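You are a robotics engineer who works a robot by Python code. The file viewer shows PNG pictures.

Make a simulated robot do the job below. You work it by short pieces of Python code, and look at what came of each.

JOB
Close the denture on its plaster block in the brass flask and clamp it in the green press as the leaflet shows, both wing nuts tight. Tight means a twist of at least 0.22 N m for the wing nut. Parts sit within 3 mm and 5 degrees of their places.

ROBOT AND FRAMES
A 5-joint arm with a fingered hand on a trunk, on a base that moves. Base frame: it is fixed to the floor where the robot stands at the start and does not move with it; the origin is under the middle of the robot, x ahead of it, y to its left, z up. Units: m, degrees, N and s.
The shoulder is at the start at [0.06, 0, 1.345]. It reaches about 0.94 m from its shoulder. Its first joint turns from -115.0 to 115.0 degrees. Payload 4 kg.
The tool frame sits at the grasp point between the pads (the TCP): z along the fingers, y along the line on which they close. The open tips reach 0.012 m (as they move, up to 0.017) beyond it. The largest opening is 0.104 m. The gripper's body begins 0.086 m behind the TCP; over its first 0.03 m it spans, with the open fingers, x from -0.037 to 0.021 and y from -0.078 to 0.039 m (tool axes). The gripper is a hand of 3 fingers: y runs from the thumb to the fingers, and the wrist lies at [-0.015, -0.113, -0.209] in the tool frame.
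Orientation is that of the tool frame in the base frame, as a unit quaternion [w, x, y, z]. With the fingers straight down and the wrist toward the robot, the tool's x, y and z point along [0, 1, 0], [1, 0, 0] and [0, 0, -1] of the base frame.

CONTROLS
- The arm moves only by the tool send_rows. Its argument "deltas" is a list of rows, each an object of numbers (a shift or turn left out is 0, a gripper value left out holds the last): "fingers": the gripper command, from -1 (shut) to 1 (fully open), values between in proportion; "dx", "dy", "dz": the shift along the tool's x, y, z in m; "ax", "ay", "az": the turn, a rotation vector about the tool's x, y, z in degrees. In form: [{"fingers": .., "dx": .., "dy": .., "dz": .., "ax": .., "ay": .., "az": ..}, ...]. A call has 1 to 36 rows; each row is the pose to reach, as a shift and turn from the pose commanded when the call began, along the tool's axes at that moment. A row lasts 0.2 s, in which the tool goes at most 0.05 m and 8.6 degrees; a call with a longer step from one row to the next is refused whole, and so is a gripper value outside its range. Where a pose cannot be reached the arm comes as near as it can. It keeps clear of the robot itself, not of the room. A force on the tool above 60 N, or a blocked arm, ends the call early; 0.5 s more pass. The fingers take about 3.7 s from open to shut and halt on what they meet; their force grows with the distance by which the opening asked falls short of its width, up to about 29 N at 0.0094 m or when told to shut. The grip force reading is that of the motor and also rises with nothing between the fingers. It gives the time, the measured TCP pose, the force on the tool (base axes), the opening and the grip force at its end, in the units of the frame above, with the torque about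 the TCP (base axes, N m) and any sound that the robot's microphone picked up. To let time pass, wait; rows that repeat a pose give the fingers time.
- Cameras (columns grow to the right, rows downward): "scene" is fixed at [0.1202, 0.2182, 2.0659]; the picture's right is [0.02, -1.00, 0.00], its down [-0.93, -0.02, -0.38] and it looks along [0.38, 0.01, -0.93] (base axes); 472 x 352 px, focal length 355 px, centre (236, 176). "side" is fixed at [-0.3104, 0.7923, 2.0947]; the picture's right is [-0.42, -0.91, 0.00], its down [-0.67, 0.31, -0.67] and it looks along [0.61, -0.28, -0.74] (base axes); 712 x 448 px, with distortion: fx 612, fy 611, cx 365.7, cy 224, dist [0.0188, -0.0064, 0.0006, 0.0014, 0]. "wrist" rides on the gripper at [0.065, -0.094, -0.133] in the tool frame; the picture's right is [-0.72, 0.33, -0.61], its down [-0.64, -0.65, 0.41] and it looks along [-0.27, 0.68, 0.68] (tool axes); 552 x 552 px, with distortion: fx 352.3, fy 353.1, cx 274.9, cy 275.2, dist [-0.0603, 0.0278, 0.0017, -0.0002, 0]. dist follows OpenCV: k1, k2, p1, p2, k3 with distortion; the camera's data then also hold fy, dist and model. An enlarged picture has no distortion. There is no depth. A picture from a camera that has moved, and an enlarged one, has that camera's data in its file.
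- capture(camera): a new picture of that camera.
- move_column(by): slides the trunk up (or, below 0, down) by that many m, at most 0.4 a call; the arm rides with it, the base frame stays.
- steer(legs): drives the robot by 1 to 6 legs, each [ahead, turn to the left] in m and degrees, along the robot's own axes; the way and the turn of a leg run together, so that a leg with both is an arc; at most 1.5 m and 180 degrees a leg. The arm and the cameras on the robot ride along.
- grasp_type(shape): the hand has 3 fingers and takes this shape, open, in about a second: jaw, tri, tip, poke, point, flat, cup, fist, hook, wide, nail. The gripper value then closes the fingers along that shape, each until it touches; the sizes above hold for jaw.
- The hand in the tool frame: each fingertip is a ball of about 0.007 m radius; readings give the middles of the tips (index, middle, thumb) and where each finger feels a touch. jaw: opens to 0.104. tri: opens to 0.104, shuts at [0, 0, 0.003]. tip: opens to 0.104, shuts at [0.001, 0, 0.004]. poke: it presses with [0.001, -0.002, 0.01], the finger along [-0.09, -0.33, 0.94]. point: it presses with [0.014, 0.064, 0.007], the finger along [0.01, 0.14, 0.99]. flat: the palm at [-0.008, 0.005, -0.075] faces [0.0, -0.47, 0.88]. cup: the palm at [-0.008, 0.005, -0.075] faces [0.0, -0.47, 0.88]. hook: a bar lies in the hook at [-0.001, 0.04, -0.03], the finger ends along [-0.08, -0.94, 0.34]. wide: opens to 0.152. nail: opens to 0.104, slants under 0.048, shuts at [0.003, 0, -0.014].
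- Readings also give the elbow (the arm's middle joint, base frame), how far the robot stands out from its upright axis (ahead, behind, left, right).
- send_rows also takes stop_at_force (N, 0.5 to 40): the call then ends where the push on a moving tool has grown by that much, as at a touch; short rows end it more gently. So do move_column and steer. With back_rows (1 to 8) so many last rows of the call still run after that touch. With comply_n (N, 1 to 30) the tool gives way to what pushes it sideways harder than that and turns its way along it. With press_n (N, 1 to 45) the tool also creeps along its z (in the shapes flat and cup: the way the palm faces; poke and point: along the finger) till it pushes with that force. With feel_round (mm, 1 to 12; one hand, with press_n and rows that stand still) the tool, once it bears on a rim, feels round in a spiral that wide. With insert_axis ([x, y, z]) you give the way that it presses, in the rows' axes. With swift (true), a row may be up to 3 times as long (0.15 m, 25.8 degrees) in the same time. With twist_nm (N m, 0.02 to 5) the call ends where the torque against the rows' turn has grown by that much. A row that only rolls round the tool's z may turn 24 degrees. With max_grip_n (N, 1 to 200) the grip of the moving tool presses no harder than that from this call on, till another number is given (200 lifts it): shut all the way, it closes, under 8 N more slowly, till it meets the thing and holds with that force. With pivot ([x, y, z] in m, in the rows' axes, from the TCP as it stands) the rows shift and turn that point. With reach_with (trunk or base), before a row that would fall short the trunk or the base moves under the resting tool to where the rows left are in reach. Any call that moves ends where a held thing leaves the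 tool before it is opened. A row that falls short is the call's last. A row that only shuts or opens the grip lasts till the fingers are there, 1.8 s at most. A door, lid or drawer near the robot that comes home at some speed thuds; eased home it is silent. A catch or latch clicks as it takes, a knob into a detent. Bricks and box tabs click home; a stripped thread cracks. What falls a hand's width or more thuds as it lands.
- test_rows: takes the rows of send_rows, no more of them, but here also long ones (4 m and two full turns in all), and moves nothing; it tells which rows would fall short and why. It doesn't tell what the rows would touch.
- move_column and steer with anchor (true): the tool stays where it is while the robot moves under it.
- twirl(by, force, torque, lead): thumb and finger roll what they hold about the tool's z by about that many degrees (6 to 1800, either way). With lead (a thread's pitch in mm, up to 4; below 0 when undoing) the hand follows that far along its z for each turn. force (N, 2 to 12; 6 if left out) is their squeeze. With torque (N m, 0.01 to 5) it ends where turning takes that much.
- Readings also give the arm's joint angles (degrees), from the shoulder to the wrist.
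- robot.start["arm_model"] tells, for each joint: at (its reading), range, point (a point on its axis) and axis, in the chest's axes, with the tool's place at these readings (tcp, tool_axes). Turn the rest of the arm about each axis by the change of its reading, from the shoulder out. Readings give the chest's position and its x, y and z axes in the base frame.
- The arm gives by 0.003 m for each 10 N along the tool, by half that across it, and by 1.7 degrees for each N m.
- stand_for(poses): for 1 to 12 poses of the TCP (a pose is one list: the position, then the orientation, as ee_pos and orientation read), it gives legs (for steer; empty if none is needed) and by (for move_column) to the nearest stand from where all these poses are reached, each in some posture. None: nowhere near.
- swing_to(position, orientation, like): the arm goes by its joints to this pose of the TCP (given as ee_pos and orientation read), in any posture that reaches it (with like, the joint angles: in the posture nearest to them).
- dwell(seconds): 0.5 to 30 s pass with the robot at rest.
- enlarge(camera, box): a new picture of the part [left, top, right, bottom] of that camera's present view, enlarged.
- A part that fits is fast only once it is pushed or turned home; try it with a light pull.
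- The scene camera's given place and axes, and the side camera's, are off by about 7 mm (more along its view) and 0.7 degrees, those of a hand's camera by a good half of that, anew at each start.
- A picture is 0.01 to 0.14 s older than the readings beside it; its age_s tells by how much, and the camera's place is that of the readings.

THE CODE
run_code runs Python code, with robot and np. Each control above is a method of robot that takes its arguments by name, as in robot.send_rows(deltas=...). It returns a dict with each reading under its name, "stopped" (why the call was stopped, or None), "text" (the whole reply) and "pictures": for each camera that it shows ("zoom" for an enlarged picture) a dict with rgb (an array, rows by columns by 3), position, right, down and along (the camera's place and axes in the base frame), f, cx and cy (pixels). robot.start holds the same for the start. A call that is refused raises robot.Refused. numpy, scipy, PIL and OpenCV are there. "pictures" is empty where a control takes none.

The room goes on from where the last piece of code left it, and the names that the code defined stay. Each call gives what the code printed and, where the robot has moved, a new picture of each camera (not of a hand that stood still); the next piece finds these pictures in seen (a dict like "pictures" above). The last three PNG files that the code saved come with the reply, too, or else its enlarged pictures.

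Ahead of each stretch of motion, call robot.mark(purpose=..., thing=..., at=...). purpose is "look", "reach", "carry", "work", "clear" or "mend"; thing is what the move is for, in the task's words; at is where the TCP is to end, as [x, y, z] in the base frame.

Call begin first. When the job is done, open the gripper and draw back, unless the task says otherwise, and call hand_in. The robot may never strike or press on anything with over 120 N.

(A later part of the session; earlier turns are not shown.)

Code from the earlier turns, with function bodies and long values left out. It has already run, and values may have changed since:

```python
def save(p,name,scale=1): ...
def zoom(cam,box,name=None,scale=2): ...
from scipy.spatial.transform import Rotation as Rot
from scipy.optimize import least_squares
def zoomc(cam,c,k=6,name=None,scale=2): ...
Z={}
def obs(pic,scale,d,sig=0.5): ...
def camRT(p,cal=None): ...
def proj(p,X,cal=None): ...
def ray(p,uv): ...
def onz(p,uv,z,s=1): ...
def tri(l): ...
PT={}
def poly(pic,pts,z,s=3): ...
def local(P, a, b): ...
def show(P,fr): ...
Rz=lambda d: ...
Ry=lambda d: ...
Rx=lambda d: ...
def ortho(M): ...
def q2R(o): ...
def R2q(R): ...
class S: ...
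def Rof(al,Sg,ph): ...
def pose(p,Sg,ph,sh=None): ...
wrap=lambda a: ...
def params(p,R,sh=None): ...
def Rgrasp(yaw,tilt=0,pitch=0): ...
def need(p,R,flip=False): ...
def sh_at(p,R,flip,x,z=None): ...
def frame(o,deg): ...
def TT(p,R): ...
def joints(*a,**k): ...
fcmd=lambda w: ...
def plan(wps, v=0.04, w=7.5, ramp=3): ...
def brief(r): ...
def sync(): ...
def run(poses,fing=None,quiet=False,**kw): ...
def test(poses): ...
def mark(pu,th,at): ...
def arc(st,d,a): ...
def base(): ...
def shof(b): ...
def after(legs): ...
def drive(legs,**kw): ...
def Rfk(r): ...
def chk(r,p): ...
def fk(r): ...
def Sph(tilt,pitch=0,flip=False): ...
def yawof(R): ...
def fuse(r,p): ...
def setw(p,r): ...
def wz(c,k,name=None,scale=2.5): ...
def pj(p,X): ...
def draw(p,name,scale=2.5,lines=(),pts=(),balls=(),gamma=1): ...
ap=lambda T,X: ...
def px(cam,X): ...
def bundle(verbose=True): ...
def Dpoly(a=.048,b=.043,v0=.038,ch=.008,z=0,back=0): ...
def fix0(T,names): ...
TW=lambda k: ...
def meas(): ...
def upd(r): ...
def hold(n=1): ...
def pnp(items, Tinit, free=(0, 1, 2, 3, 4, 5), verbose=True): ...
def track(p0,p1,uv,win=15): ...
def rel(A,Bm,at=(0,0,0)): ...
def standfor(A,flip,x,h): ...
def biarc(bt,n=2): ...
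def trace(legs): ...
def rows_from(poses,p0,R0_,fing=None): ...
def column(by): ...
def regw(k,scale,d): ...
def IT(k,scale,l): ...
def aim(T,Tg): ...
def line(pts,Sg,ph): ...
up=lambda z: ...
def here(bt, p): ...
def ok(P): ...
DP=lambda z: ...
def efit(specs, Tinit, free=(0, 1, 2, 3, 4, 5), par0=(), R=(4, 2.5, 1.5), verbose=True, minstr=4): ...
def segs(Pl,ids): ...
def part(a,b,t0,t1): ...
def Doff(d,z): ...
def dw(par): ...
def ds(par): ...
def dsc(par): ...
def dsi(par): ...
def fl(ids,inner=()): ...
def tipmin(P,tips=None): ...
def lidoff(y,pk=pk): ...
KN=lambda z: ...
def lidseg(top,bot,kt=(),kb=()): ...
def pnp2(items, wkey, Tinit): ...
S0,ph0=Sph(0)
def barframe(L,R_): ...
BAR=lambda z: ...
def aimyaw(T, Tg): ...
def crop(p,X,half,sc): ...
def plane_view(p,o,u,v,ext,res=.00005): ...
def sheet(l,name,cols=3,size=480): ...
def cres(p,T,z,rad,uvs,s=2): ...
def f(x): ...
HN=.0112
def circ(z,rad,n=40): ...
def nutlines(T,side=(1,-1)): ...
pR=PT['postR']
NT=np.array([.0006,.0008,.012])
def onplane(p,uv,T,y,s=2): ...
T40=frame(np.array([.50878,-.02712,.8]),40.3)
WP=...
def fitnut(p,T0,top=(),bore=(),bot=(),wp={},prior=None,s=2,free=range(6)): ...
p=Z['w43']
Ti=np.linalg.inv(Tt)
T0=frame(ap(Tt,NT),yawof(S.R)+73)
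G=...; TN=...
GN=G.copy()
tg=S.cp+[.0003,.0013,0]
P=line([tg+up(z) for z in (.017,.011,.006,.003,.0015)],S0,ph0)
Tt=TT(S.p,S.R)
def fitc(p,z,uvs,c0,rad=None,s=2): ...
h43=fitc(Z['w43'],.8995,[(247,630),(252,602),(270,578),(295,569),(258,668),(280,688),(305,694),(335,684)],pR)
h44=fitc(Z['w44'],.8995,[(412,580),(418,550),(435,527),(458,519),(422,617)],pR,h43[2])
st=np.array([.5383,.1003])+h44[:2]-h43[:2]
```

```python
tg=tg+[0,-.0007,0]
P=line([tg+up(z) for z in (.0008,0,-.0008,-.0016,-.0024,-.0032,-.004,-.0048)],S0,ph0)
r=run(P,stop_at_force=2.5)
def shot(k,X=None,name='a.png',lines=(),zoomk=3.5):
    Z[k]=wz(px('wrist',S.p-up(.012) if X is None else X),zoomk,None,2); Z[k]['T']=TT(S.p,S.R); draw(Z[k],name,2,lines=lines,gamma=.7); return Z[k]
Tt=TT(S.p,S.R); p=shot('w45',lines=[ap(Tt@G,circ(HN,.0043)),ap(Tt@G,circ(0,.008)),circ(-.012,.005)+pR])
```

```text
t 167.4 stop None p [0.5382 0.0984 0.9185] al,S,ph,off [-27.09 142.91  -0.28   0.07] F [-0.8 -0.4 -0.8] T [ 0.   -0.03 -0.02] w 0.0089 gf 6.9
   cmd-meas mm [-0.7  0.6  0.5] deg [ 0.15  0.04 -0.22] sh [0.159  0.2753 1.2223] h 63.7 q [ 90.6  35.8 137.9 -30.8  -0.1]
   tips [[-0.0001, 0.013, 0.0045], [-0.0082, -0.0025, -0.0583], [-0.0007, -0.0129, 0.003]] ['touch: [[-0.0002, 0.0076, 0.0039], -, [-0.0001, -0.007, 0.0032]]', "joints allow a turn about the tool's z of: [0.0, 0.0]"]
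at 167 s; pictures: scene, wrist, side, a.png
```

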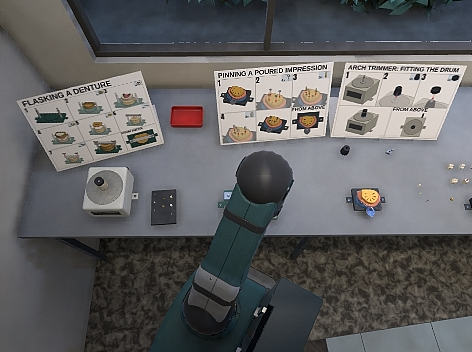

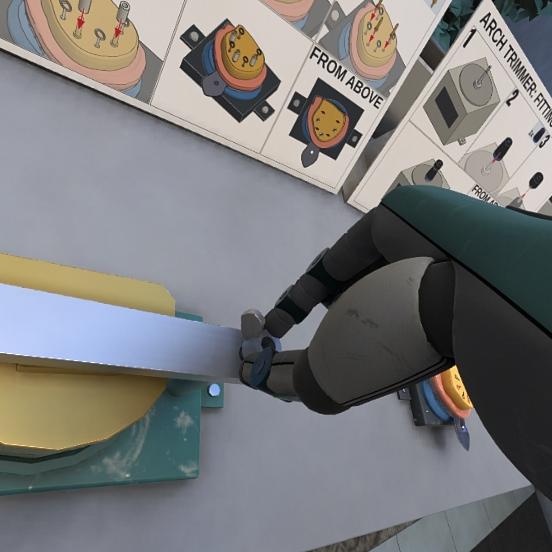

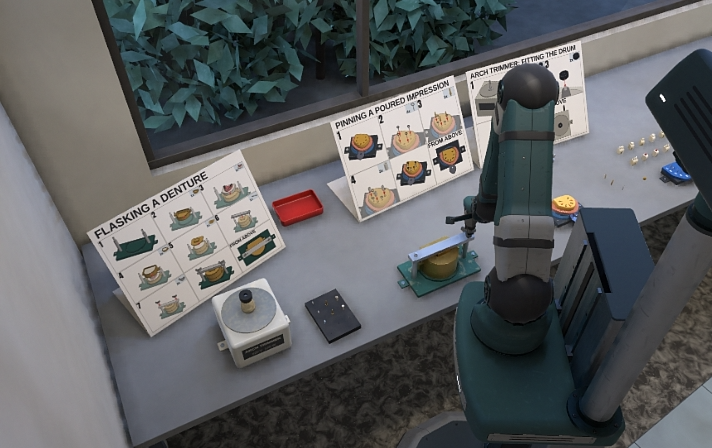

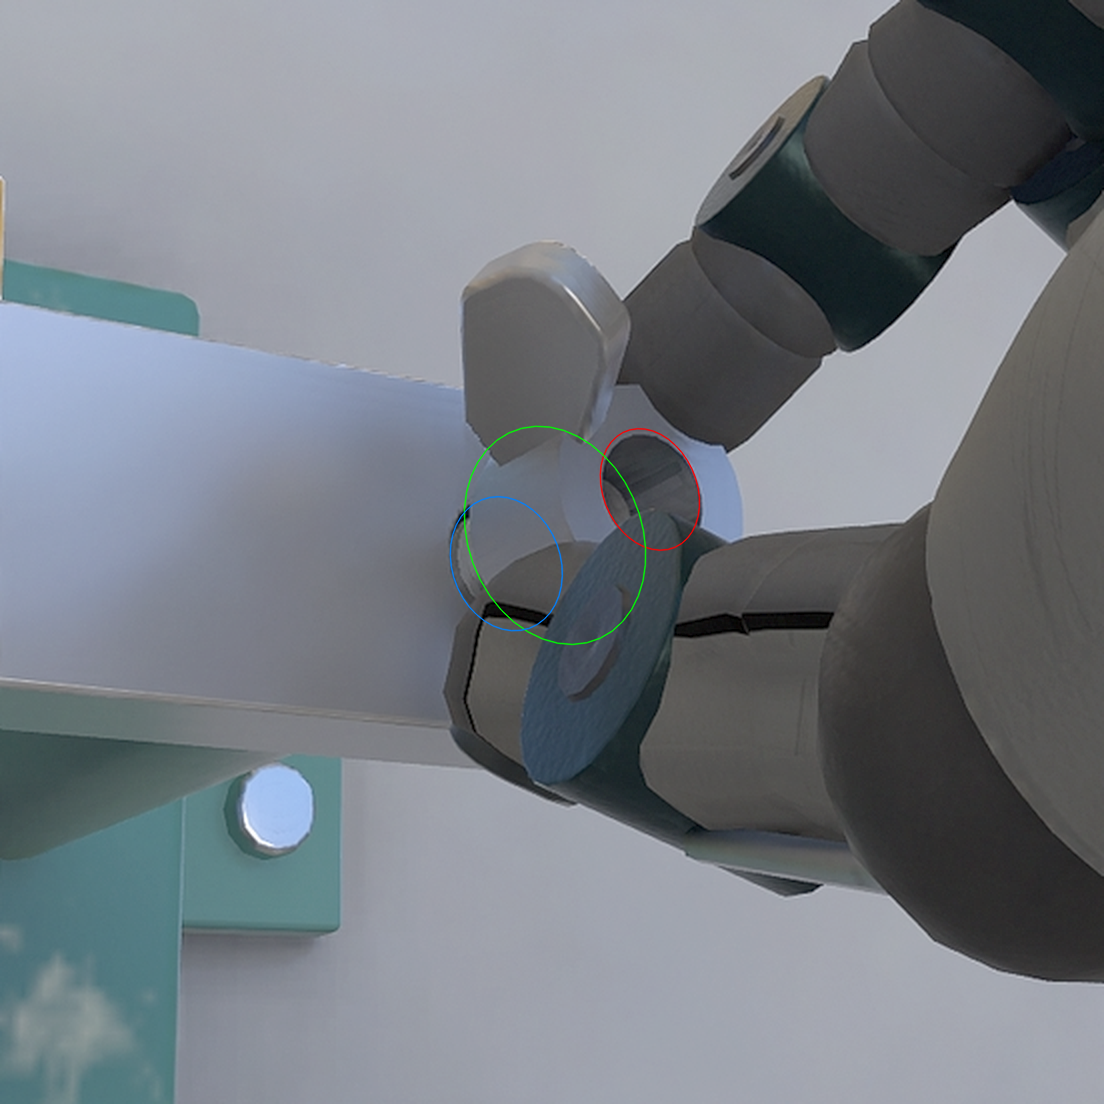

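```python
P=line([tg+up(z) for z in np.arange(-.0056,-.0135,-.0008)],S0,ph0)
r=run(P,stop_at_force=2.5)
Tt=TT(S.p,S.R); p=shot('w46',lines=[ap(Tt@G,circ(HN,.0043)),ap(Tt@G,circ(0,.008)),circ(0,.003)+pR])
```

```text
t 169.4 stop stopped in row 7: the force on the tool changed by as much as was asked; the commanded pose now lies on the row's line, as far along as the tool got p [0.5389 0.0994 0.9155] al,S,ph,off [-26.91 142.85  -0.09   0.03] F [-0.5 -0.5  1.5] T [-0.02 -0.02  0.01] w 0.0108 gf 6.6
   cmd-meas mm [-1.4 -0.3 -4.5] deg [ 0.1   0.12 -0.22] sh [0.1589 0.2753 1.2223] h 63.7 q [ 90.6  36.6 137.7 -31.4  -0.1]
   tips [[0.0006, 0.0124, 0.0038], [-0.0082, -0.0025, -0.0583], [0.0, -0.0135, 0.0029]] ['touch: [[-0.0003, 0.0084, 0.0042], -, [0.001, -0.0074, 0.0032]]', "joints allow a turn about the tool's z of: [0.0, 0.0]", "stopped in row 7: the force on the tool changed by as much as was asked; the commanded pose now lies on the row's line, as far along as the tool got"]
at 169 s; pictures: scene, wrist, side, a.png
```

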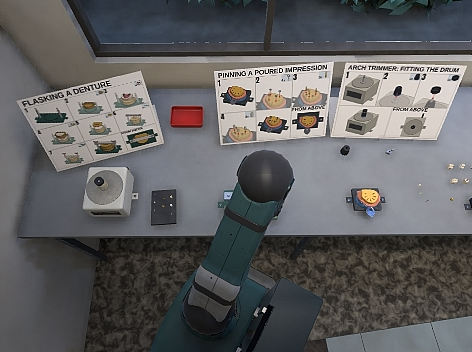

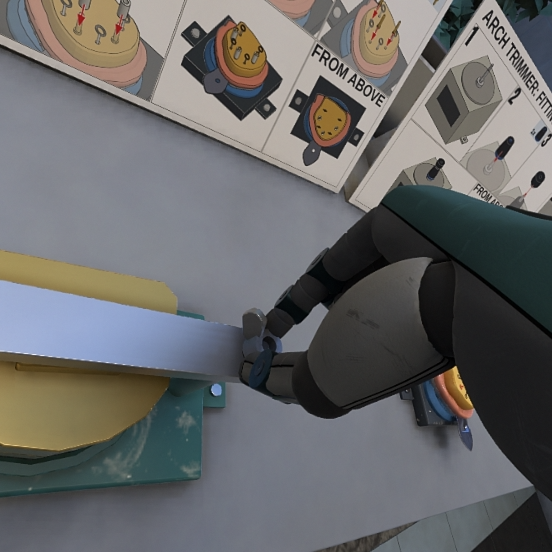

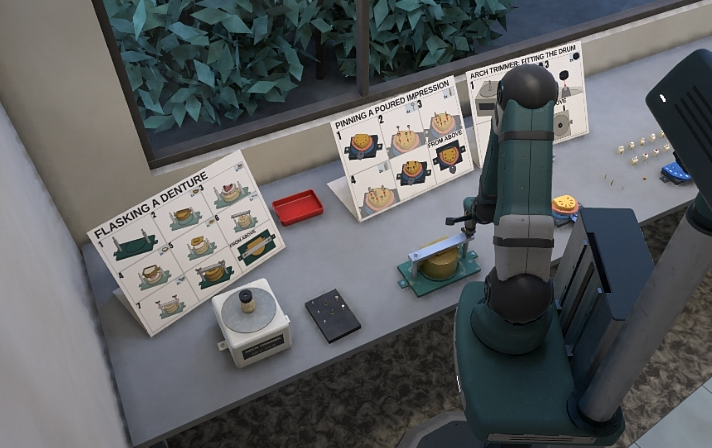

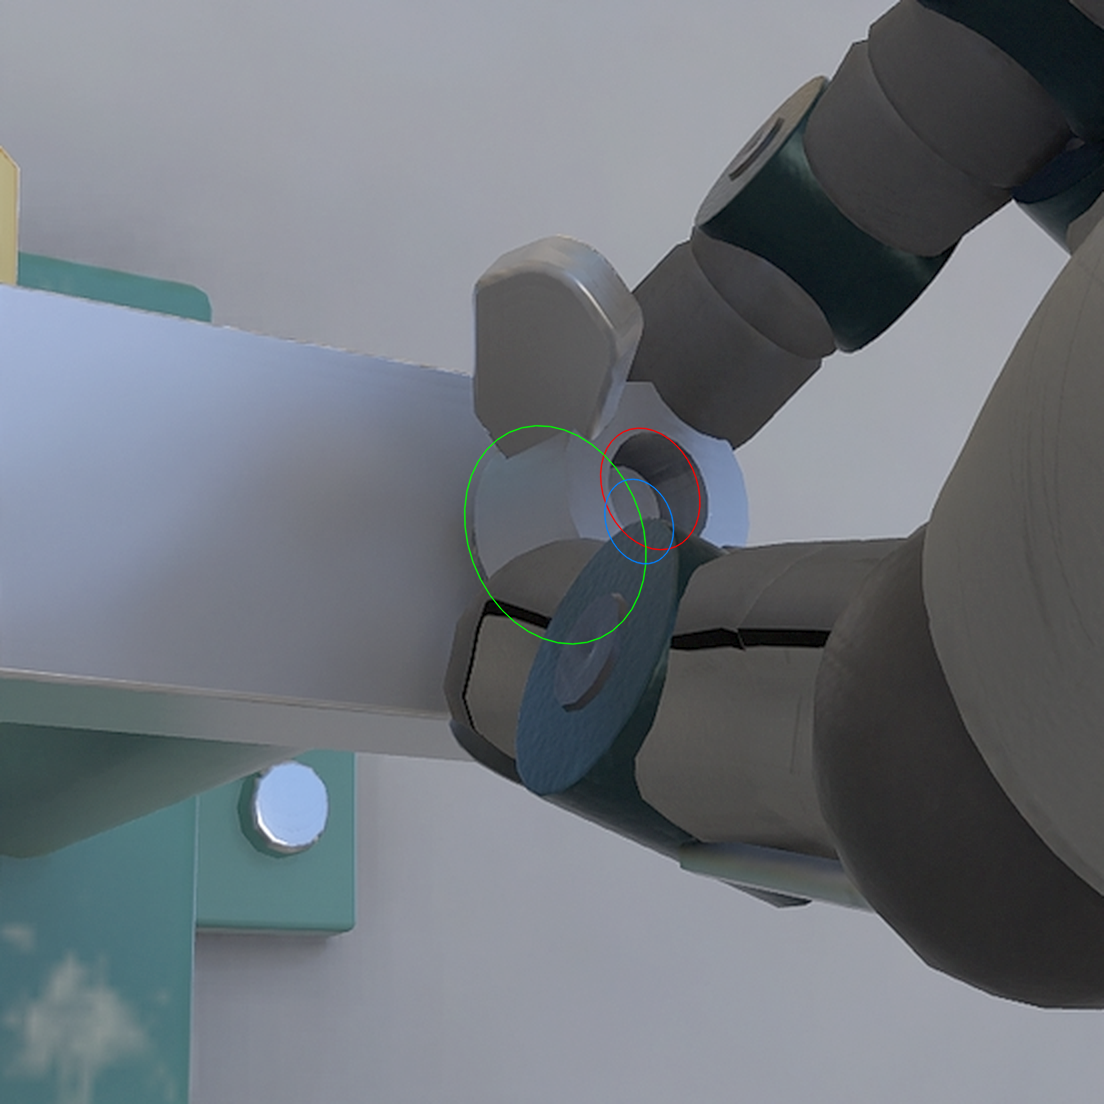

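```python
mark('work','wing nut',S.p)
r=upd(robot.twirl(by=50,force=6,lead=1.25)); brief(r); sync()
Tt=TT(S.p,S.R); p=shot('w47',lines=[circ(0,.003)+pR])
```

```text
t 176.3 stop None p [0.5381 0.0993 0.916 ] al,S,ph,off [-26.97 142.89  -0.16   0.04] F [ 0.4 -0.5  0. ] T [0.01 0.   0.01] w 0.0163 gf 0.0
   cmd-meas mm [ 0.8  0.  -0.4] deg [ 0.01 -0.06 -0.  ] sh [0.159  0.2753 1.2223] h 63.7 q [ 90.6  36.5 137.8 -31.4  -0.1]
   tips [[0.0047, 0.0157, 0.0044], [-0.0085, -0.0027, -0.0513], [-0.0055, -0.0149, 0.0022]] ['fingers rolled: 57.0', 'strokes: 3']
at 176 s; pictures: scene, wrist, side, a.png
```

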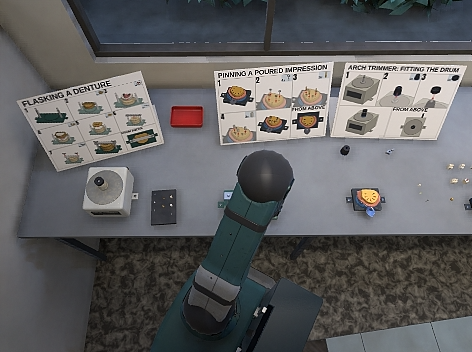

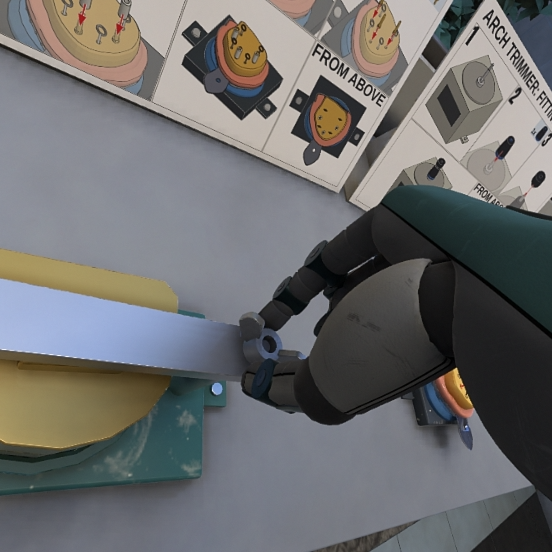

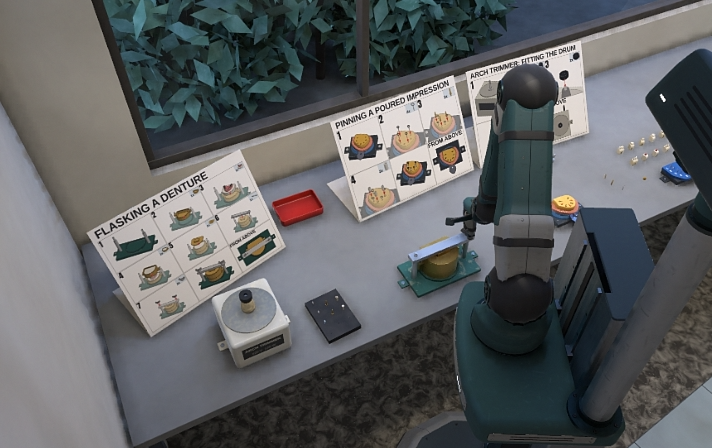

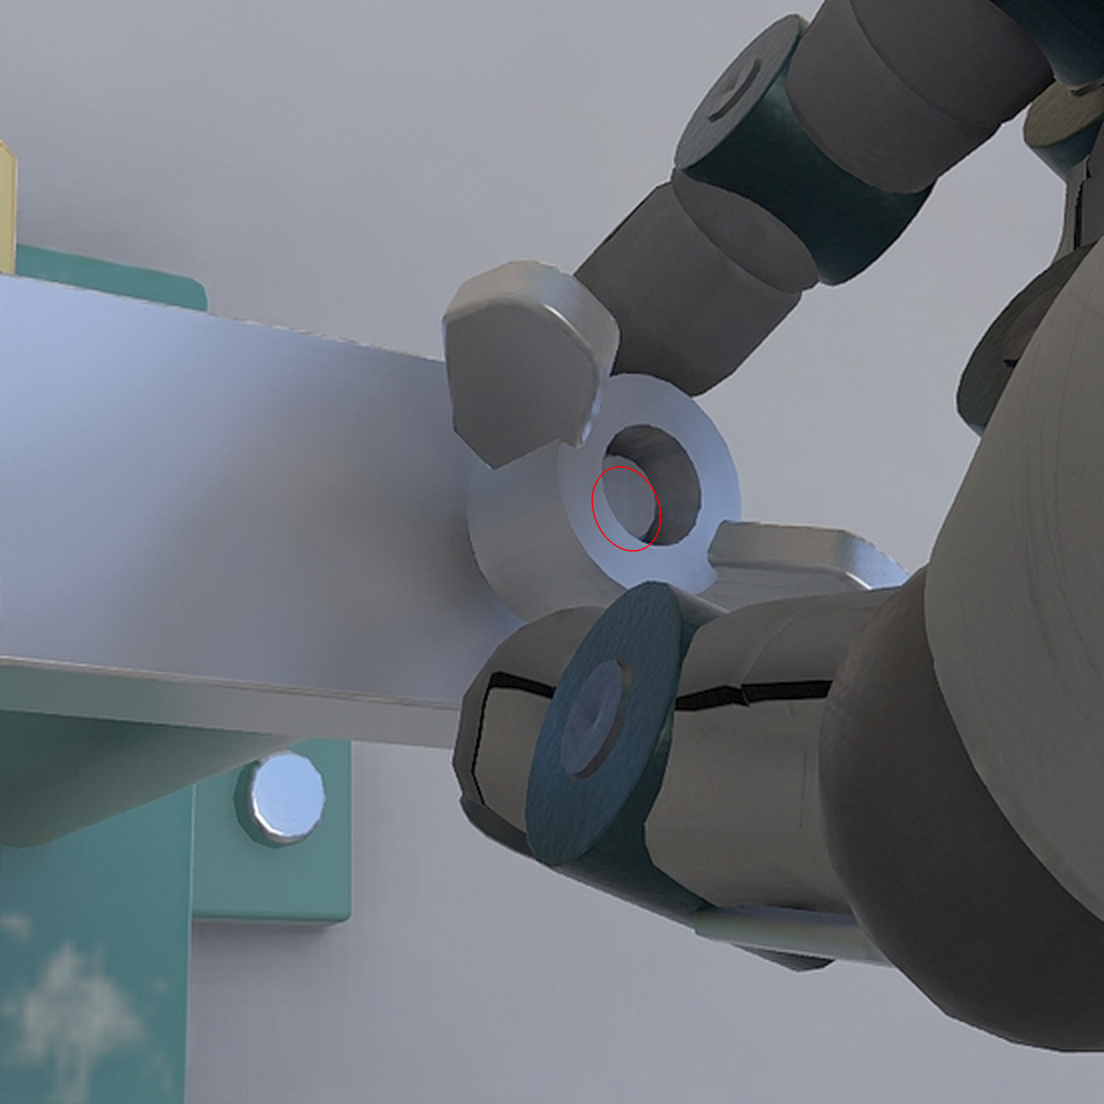

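```python
Ti=np.linalg.inv(Tt)
T0=frame(pR-up(.008),yawof(S.R)+82)
TN=fitnut(p,T0,[(559,470),(567,515),(590,558),(625,588),(640,374),(675,383),(712,417),(735,465),(741,510)],[(640,424),(670,434),(693,465),(702,503),(693,533),(665,547),(635,540),(611,512),(602,472),(612,438)],[(478,467),(468,510),(478,562),(500,600),(522,620)],dict(inner=(580,449),junc=(560,440),low=(455,430),outer=(444,322),knee=(597,358),root=(495,470)))
G2=Ti@TN; print('bottom in tool',G2[:3,3],'axis',np.degrees(TN[:3,2][:2]),'wing az',np.degrees(np.arctan2(TN[1,0],TN[0,0])),'delta',np.degrees(np.arctan2(G2[0,0],G2[1,0])),'world',TN[:3,3])
def studdepth(p,TN,uvs):
    r=least_squares(lambda x:cres(p,TN,x[0],.003,uvs),[.008],x_scale=.001); return r.x[0],np.round(r.fun,2)
print(studdepth(p,TN,[(615,455),(635,464),(651,485),(657,508),(651,530)]))
print(S.r['text'])
draw(p,'a.png',2,lines=nutlines(TN,(1,)),gamma=.7)
```

```text
res [-0.17 -0.09 -0.01 -0.04  0.02  0.23  0.12 -0.09 -0.21  0.05  0.03 -0.14  0.01  0.11 -0.01  0.1   0.03 -0.04  0.07 -0.01  0.06  0.06  0.1   0.07  0.01 -0.08
  0.   -0.05 -0.04  0.15 -0.07  0.03  0.29  0.   -0.44 -0.23]
bottom in tool [0.0001 0.0005 0.0116] axis [-0.1049  0.8387] wing az 61.264632116434754 delta 88.07843577578768 world [0.5386 0.0992 0.9044]
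(np.float64(0.0076471992209926455), array([ 0.17, -0.  , -0.08,  0.01,  0.04]))
time: 176.3
ee_pos: [0.5371, 0.0992, 0.9167]
orientation: [0.001, 0.852, 0.524, 0.0]
wrist_force: [0.4, -0.5, 0.0]
torque: [0.01, 0.0, 0.01]
width: 0.0163
grasp_force: 0.0
shape: tip
fingertips: [[0.0047, 0.0157, 0.0044], [-0.0085, -0.0027, -0.0513], [-0.0055, -0.0149, 0.0022]]
joint angles: [90.6, 36.5, 0.0, 137.8, 0.0, -31.4, -0.1]
elbow: [0.3655, 0.1713, 1.4716]
trunk travel left (down, up): [-0.737, 0.253]
robot x, y, heading: [0.1327, 0.2217, 63.6]
stands out: [0.286, 0.286, 0.326, 0.46]
chest position: [0.1324, 0.2215, 1.2223]
chest axes: [[0.4436, 0.8962, 0.0], [-0.8962, 0.4436, 0.0001], [0.0, 0.0, 1.0]]
fingers rolled: 57.0
strokes: 3
at 176 s; pictures: a.png
```

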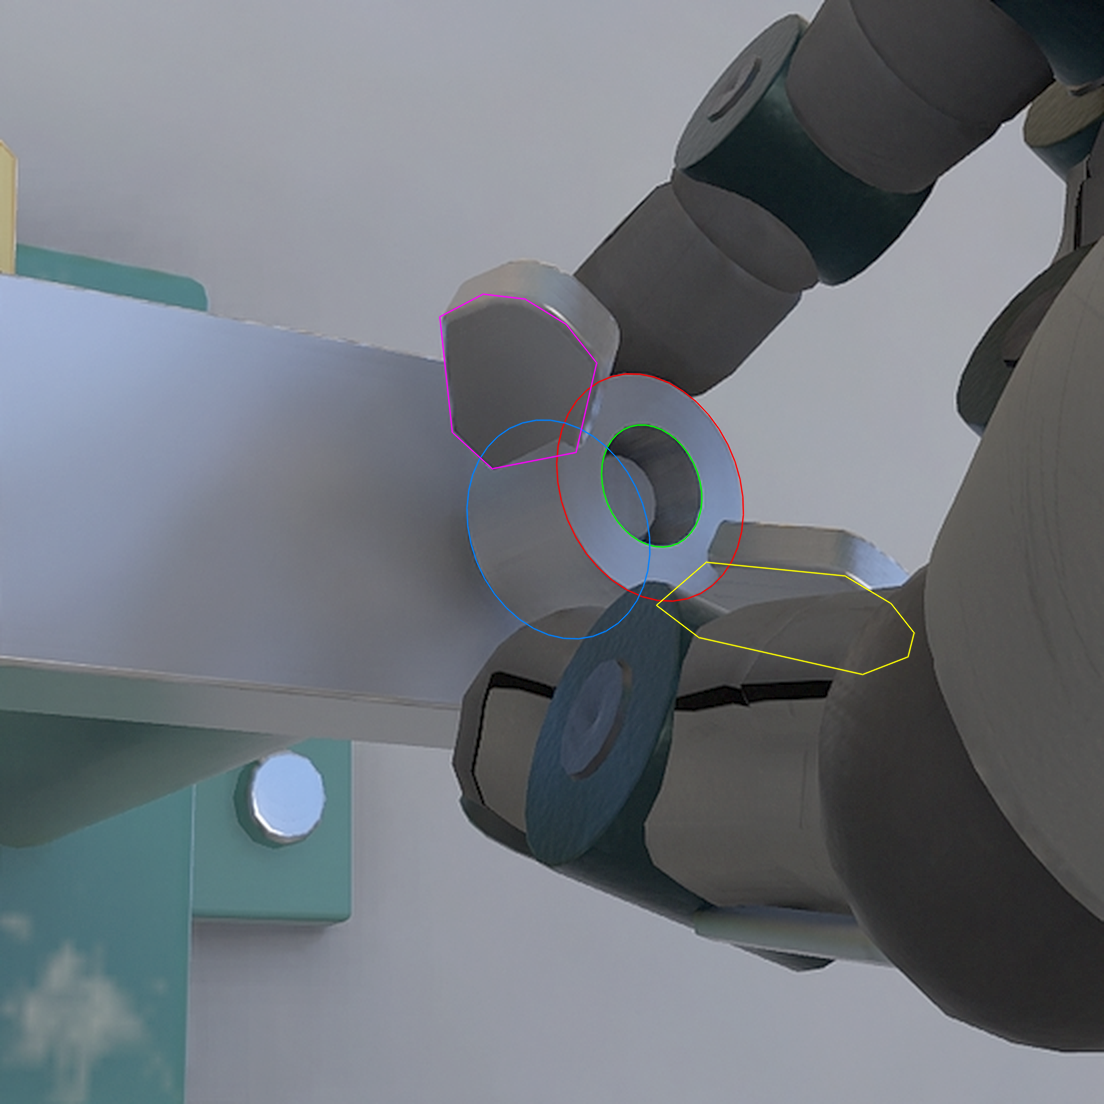

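```python
def ballpose(X,tip,Sg=S0,ph=ph0):
    p=np.array(X,float)
    for _ in range(4):
        R=pose(p,Sg,ph); p=X-R@tip
    return p,pose(p,Sg,ph)
def onc(c,a,rad,z): return np.array([c[0]+rad*np.cos(np.radians(a)),c[1]+rad*np.sin(np.radians(a)),z])
def crank(c,a0,a1,z0,z1,tip,rad=.017,step=20):
    n=int(np.ceil(abs(a1-a0)/step))
    return [ballpose(onc(c,a,rad,z),tip) for a,z in zip(np.linspace(a0,a1,n+1)[1:],np.linspace(z0,z1,n+1)[1:])]
def where(c,i=0):
    X=ap(TT(S.p,S.R),S.tips[i]); d=X-c; Tz=S.T[2]+np.cross(S.p-c,S.F)[2]
    print('tip r %.1f az %.1f z %.4f  torque about stud %.3f'%(np.hypot(d[0],d[1])*1000,np.degrees(np.arctan2(d[1],d[0])),X[2],Tz))
cR=np.array([.5384,.0990,.9116]); IX=np.array([.0005,.0318,.0042])
a0=-15; e=ballpose(onc(cR,a0,.0175,.9174),IX)
P=[(S.cp+(e[0]-S.cp)*k,pose(S.cp+(e[0]-S.cp)*k,S0,ph0)) for k in (0,.08,.25,.45,.65,.85,1)]
mark('work','wing nut',e[0])
r=run(P,fcmd(.05)); where(cR)
IX=S.tips[0].copy()
P=crank(cR,a0,-89-360,.9174,.9164,IX)
if ok(P) and not r['stopped']:
    r=run(P,stop_at_force=5); where(cR)
p=shot('w48',cR,lines=[circ(0,.003)+cR])
```

```text
t 178.1 stop None p [0.5262 0.1083 0.9219] al,S,ph,off [-26.63 142.89   0.09   0.04] F [-0.6  0.7  0.1] T [-0.02  0.01  0.  ] w 0.048 gf 0.0
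   cmd-meas mm [ 0.4 -0.1 -0.3] deg [-0.03  0.14  0.1 ] sh [0.159  0.2753 1.2223] h 63.7 q [ 90.2  34.6 140.7 -32.4   0.2]
   tips [[-0.0003, 0.0326, 0.0042], [-0.0076, -0.0038, -0.0469], [0.0001, -0.033, 0.0034]] ["joints allow a turn about the tool's z of: [0.0, 0.0]"]
tip r 17.7 az -18.4 z 0.9178  torque about stud -0.003
22 rows [ 88.2834  33.4235 140.8334 -37.0574   0.0021   0.2712] [ 92.9289  34.6082 146.6352 -32.333    0.0021   0.3033] False
at 178 s; pictures: scene, wrist, side, a.png
```

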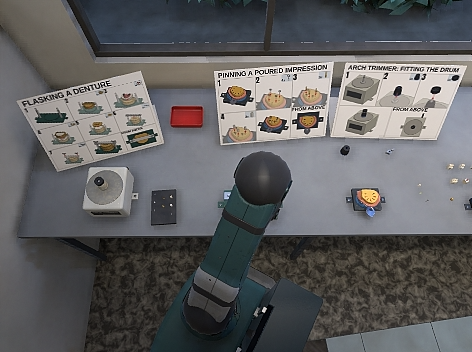

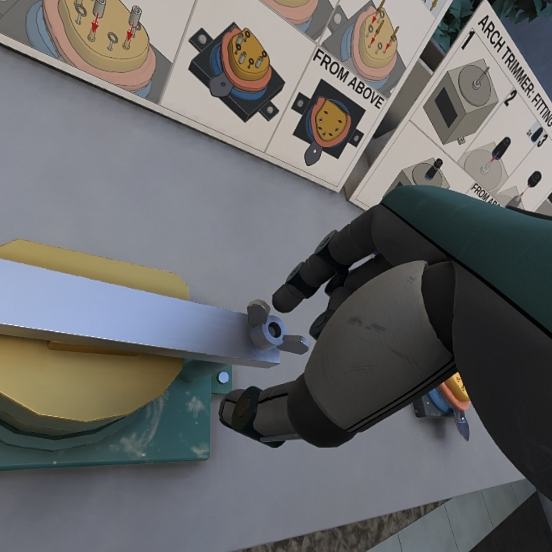

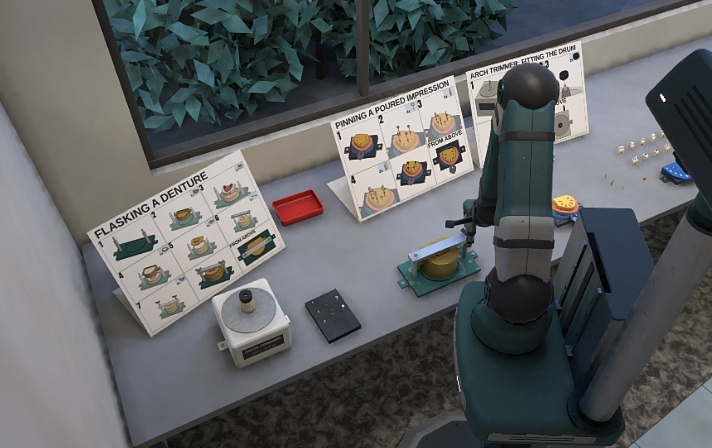

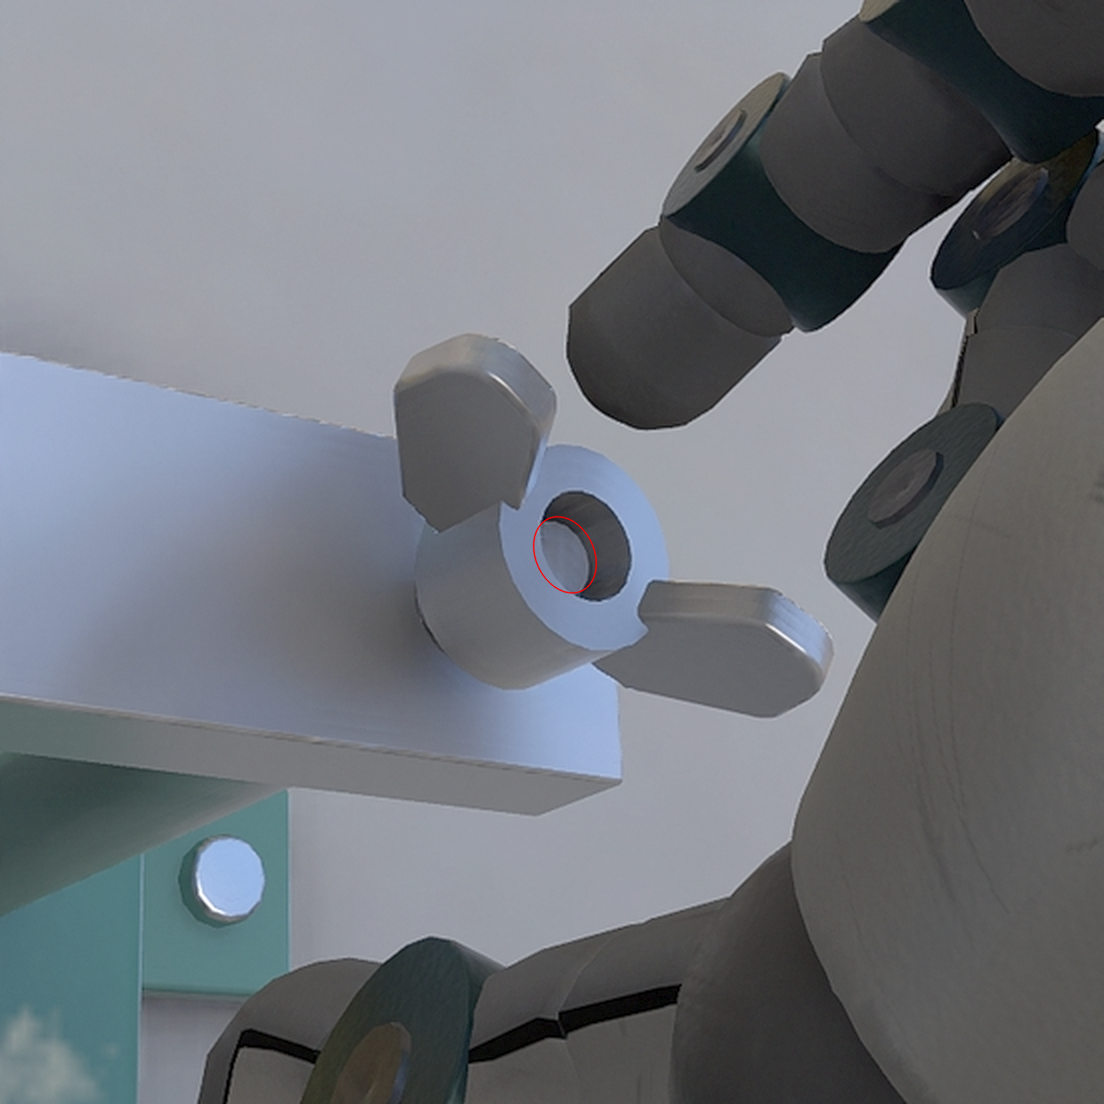

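```python
print([j['range'] for j in robot.start['arm_model']['joints']] if 'joints' in robot.start['arm_model'] else robot.start['arm_model'])
t=robot.test_rows(deltas=rows_from(P,S.cp,S.cR,None)); print(t['text'])
```

```text
{'at': [32.48, 58.96, 0.0, 146.08, 0.0, -90.63, 2.54], 'range': [[-112.0, 112.0], [-18.0, 155.0], [0.0, 0.0], [2.0, 147.0], [0.0, 0.0], [-115.0, 115.0], [-172.0, 172.0]], 'point': [[0.06, 0.0, -0.0999], [0.06, 0.0, 0.0001], [0.1336, -0.0469, 0.0526], [0.3215, -0.1665, 0.143], [0.3096, -0.1589, 0.0244], [0.2235, -0.1041, -0.1941], [0.2772, -0.1383, -0.223]], 'axis': [[0.0, 0.0, -1.0], [0.537, 0.8436, 0.0], [0.0, 0.0, 0.0], [0.537, 0.8436, 0.0], [0.0, 0.0, 0.0], [0.537, 0.8436, 0.0], [0.7682, -0.489, -0.4132]], 'slides': [False, False, False, False, False, False, False], 'tcp': [0.4012, -0.1975, -0.3228], 'tool_axes': [[0.5519, 0.833, 0.0403], [0.7215, -0.5011, 0.4779], [0.4183, -0.2347, -0.8775]]}
every row is in reach
fingertips at the last pose, as now bent (base frame): [[0.538, 0.082, 0.917], [0.503, 0.093, 0.968], [0.481, 0.114, 0.918]]
at 178 s; pictures: scene, wrist, side
```

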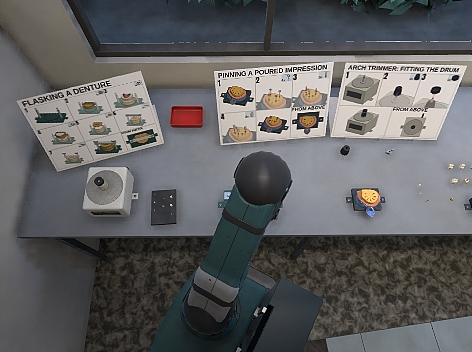

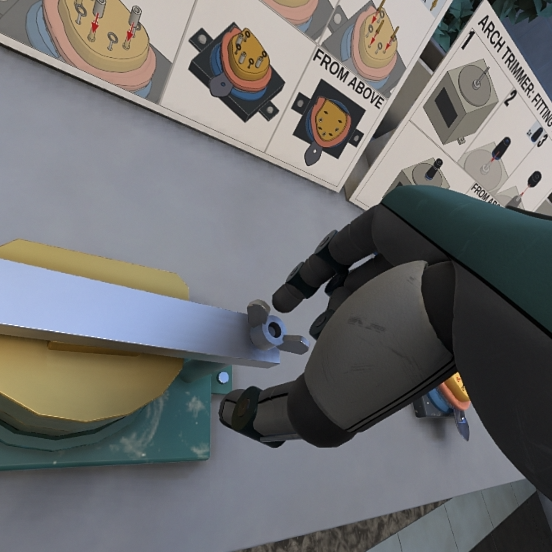

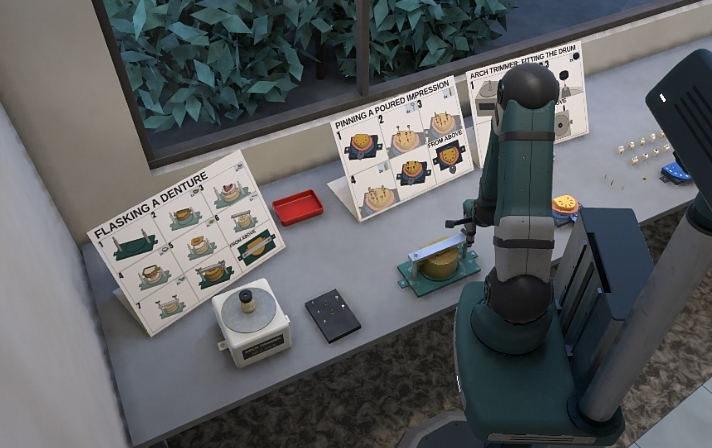

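```python
mark('work','wing nut',P[-1][0])
r=run(P,stop_at_force=5); where(cR)
p=shot('w49',cR,lines=[circ(0,.003)+cR])
```

```text
t 183.5 stop None p [0.5119 0.0976 0.9213] al,S,ph,off [-28.95 143.05   0.2    0.01] F [ 1.7  1.4 -1. ] T [ 0.07 -0.02  0.07] w 0.0521 gf 0.1
   cmd-meas mm [-1.6  0.5 -0.7] deg [-0.13  0.02  0.14] sh [0.1592 0.2753 1.2223] h 63.7 q [ 92.5  34.4 142.1 -33.5   0.3]
   tips [[-0.0011, 0.0331, 0.0034], [-0.0076, -0.0038, -0.0469], [0.0001, -0.033, 0.0034]] ['touch: [[-0.0027, 0.0295, 0.004], -, -]', "joints allow a turn about the tool's z of: [0.0, 0.0]"]
tip r 18.5 az -84.1 z 0.9179  torque about stud 0.035
at 184 s; pictures: scene, wrist, side, a.png
```

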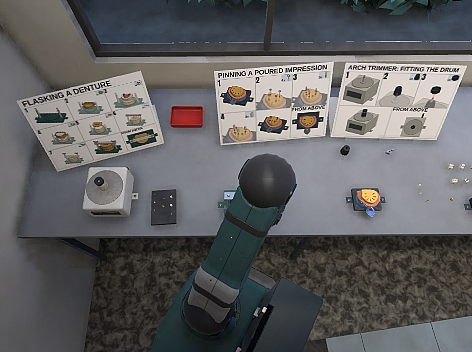

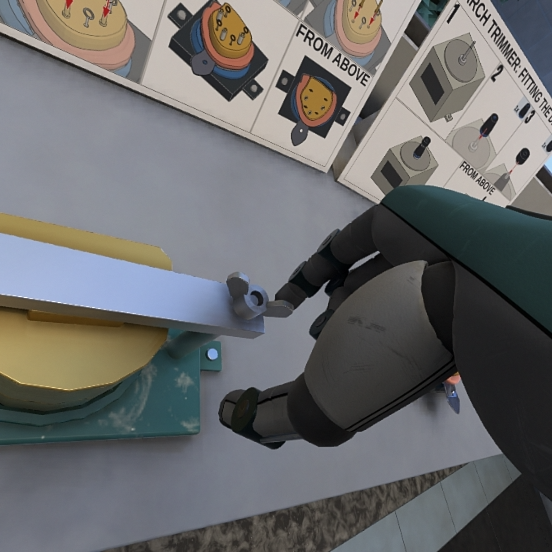

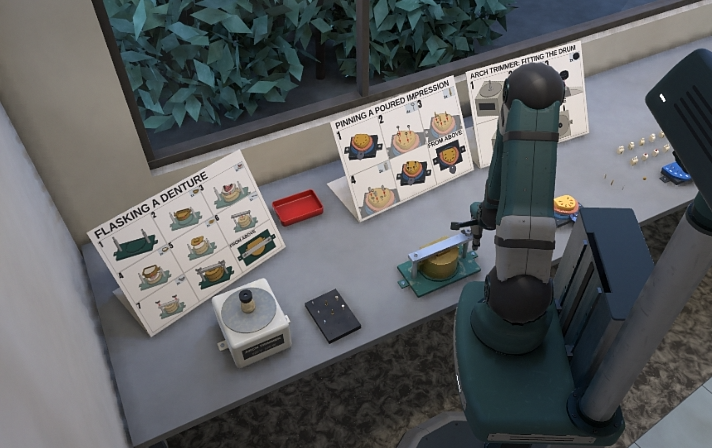

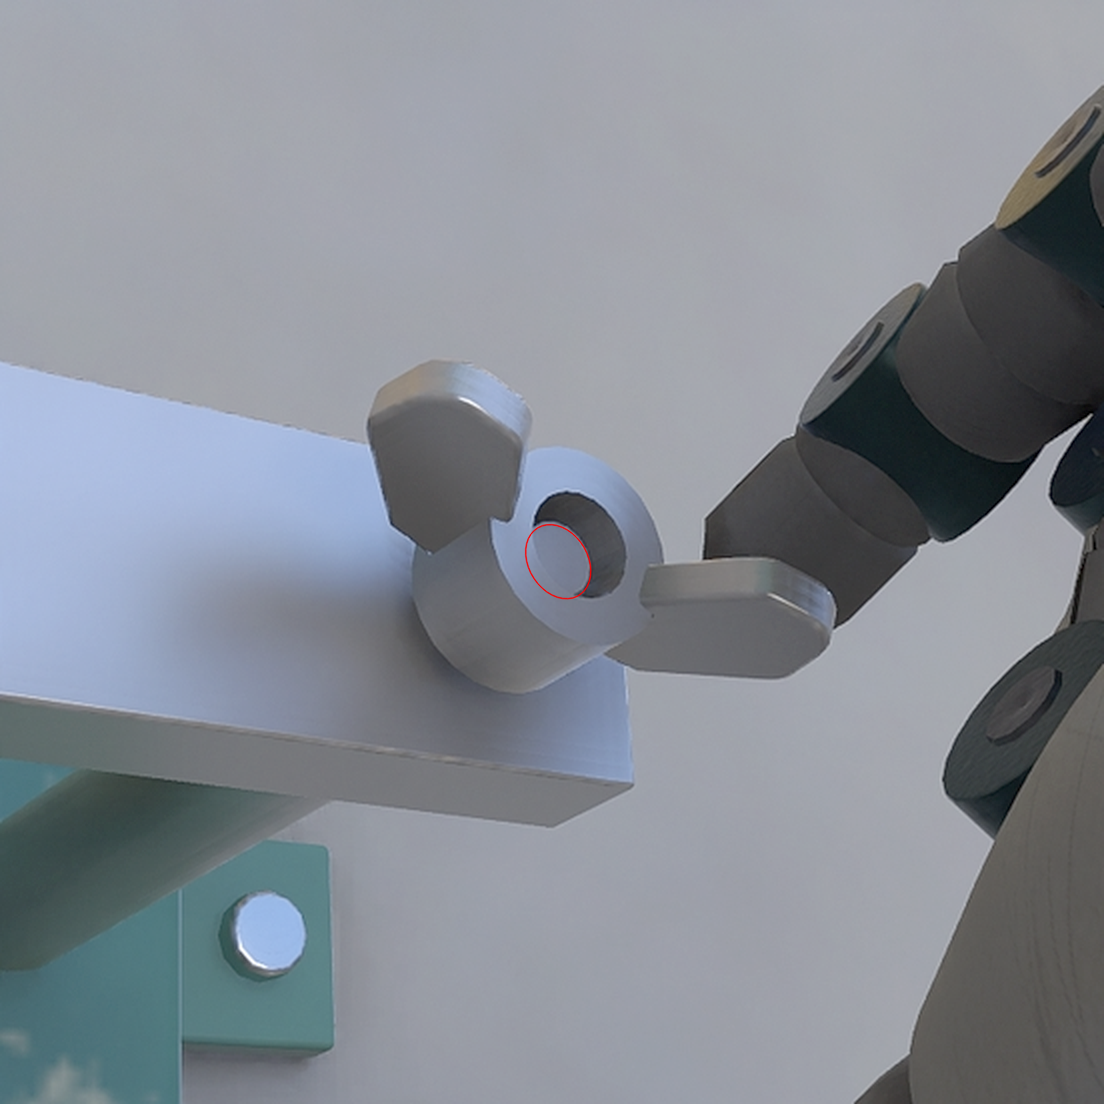

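```python
def rep(TN): print('axis',np.round(np.degrees(TN[:3,2][:2]),1),'wing az %.1f'%np.degrees(np.arctan2(TN[1,0],TN[0,0])),'world',TN[:3,3])
TN=fitnut(p,frame(cR-up(.009),70),[(494,548),(510,588),(540,622),(580,645),(615,645),(640,632),(662,555),(648,515),(620,477),(585,453),(555,447)],[(563,491),(592,500),(615,524),(626,558),(618,586),(595,598),(565,590),(541,565),(532,533),(540,503)],[(415,556),(413,590),(430,635),(465,672),(505,692),(535,690)],dict(inner=(510,521),junc=(491,518),low=(390,523),outer=(368,425),root=(430,554)))
rep(TN); print(studdepth(p,TN,[(548,521),(568,529),(584,548),(590,570),(585,590)]))
q=Z['w48']
TM=fitnut(q,frame(cR-up(.009),60),[(499,535),(510,580),(535,618),(570,643),(605,650),(630,645),(668,570),(660,525),(635,480),(600,453),(565,445)],[(575,491),(603,500),(623,525),(632,560),(623,589),(598,601),(572,592),(548,566),(540,535),(550,503)],[(423,535),(414,570),(424,615),(452,660),(490,685),(520,689)],dict(inner=(520,508),junc=(502,501),low=(404,495),outer=(395,395),root=(439,531)))
rep(TM); print(studdepth(q,TM,[(552,520),(570,528),(584,546),(589,568),(583,587)]))
```

```text
res [-0.05  0.03  0.01  0.17  0.09  0.03 -0.1  -0.15 -0.06  0.09  0.08  0.13  0.03 -0.01  0.03  0.02 -0.06 -0.06 -0.01 -0.02  0.1  -0.01  0.05 -0.07 -0.19  0.08
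  0.07  0.01 -0.02 -0.01 -0.12  0.07  0.14  0.08  0.08 -0.29 -0.19]
axis [-0.   0.5] wing az 70.6 world [0.5391 0.0984 0.9024]
(np.float64(0.008290554003052678), array([ 0.12, -0.03, -0.08,  0.01,  0.2 ]))
res [ 0.03  0.13  0.12  0.02 -0.07 -0.01 -0.15 -0.09  0.08  0.04 -0.04 -0.01  0.1   0.02  0.04  0.03 -0.08 -0.18 -0.05 -0.04 -0.04 -0.05  0.17  0.02  0.07  0.08
  0.07  0.01  0.06 -0.02  0.02 -0.06  0.17 -0.03 -0.15 -0.36 -0.12]
axis [-0.3  0.8] wing az 61.4 world [0.5379 0.0995 0.9038]
(np.float64(0.007660321357956847), array([ 0.15,  0.07, -0.01, -0.07, -0.13]))
at 184 s; pictures: none, as the robot has not moved
```

```python
P=crank(cR,-89,-89-3.5*360,.9164,.9125,IX,rad=.0163,step=17.5)
mark('work','wing nut',P[-1][0])
r=run(P,stop_at_force=7); where(cR)
p=shot('w50',cR,lines=[circ(0,.003)+cR])
```

```text
t 191.6 stop None p [0.5255 0.1141 0.9189] al,S,ph,off [-25.98 143.04  -0.14   0.11] F [-1.   2.3 -0.8] T [0.01 0.02 0.08] w 0.0514 gf 0.0
   cmd-meas mm [-0.  -0.3 -0.3] deg [-0.02 -0.03 -0.15] sh [0.1589 0.2756 1.2223] h 63.7 q [ 89.5  35.2 140.8 -33.    0. ]
   tips [[0.0001, 0.0331, 0.0041], [-0.0076, -0.0038, -0.0469], [0.0001, -0.033, 0.0034]] ['touch: [[-0.0046, 0.0338, 0.0024], -, -]', "joints allow a turn about the tool's z of: [0.0, 0.0]"]
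t 199.1 stop stopped in row 34: the force on the tool changed by as much as was asked; the commanded pose now lies on the row's line, as far along as the tool got p [0.494  0.1149 0.9171] al,S,ph,off [-27.93 143.03  -0.04   0.14] F [-0.5 -3.3  1.1] T [ 0.   -0.03 -0.04] w 0.0477 gf 0.1
   cmd-meas mm [14.7 14.5 -0.4] deg [-0.08  0.01  2.86] sh [0.1589 0.2748 1.2223] h 63.6 q [ 91.4  34.7 145.9 -37.6   0.1]
   tips [[-0.0003, 0.0288, 0.0032], [-0.0076, -0.0038, -0.0469], [0.0001, -0.033, 0.0034]] ['touch: [[0.006, 0.0321, -0.0026], -, -]', "joints allow a turn about the tool's z of: [0.0, 0.0]", "stopped in row 34: the force on the tool changed by as much as was asked; the commanded pose now lies on the row's line, as far along as the tool got"]
tip r 19.2 az 173.5 z 0.9138  torque about stud 0.115
at 199 s; pictures: scene, wrist, side, a.png
```

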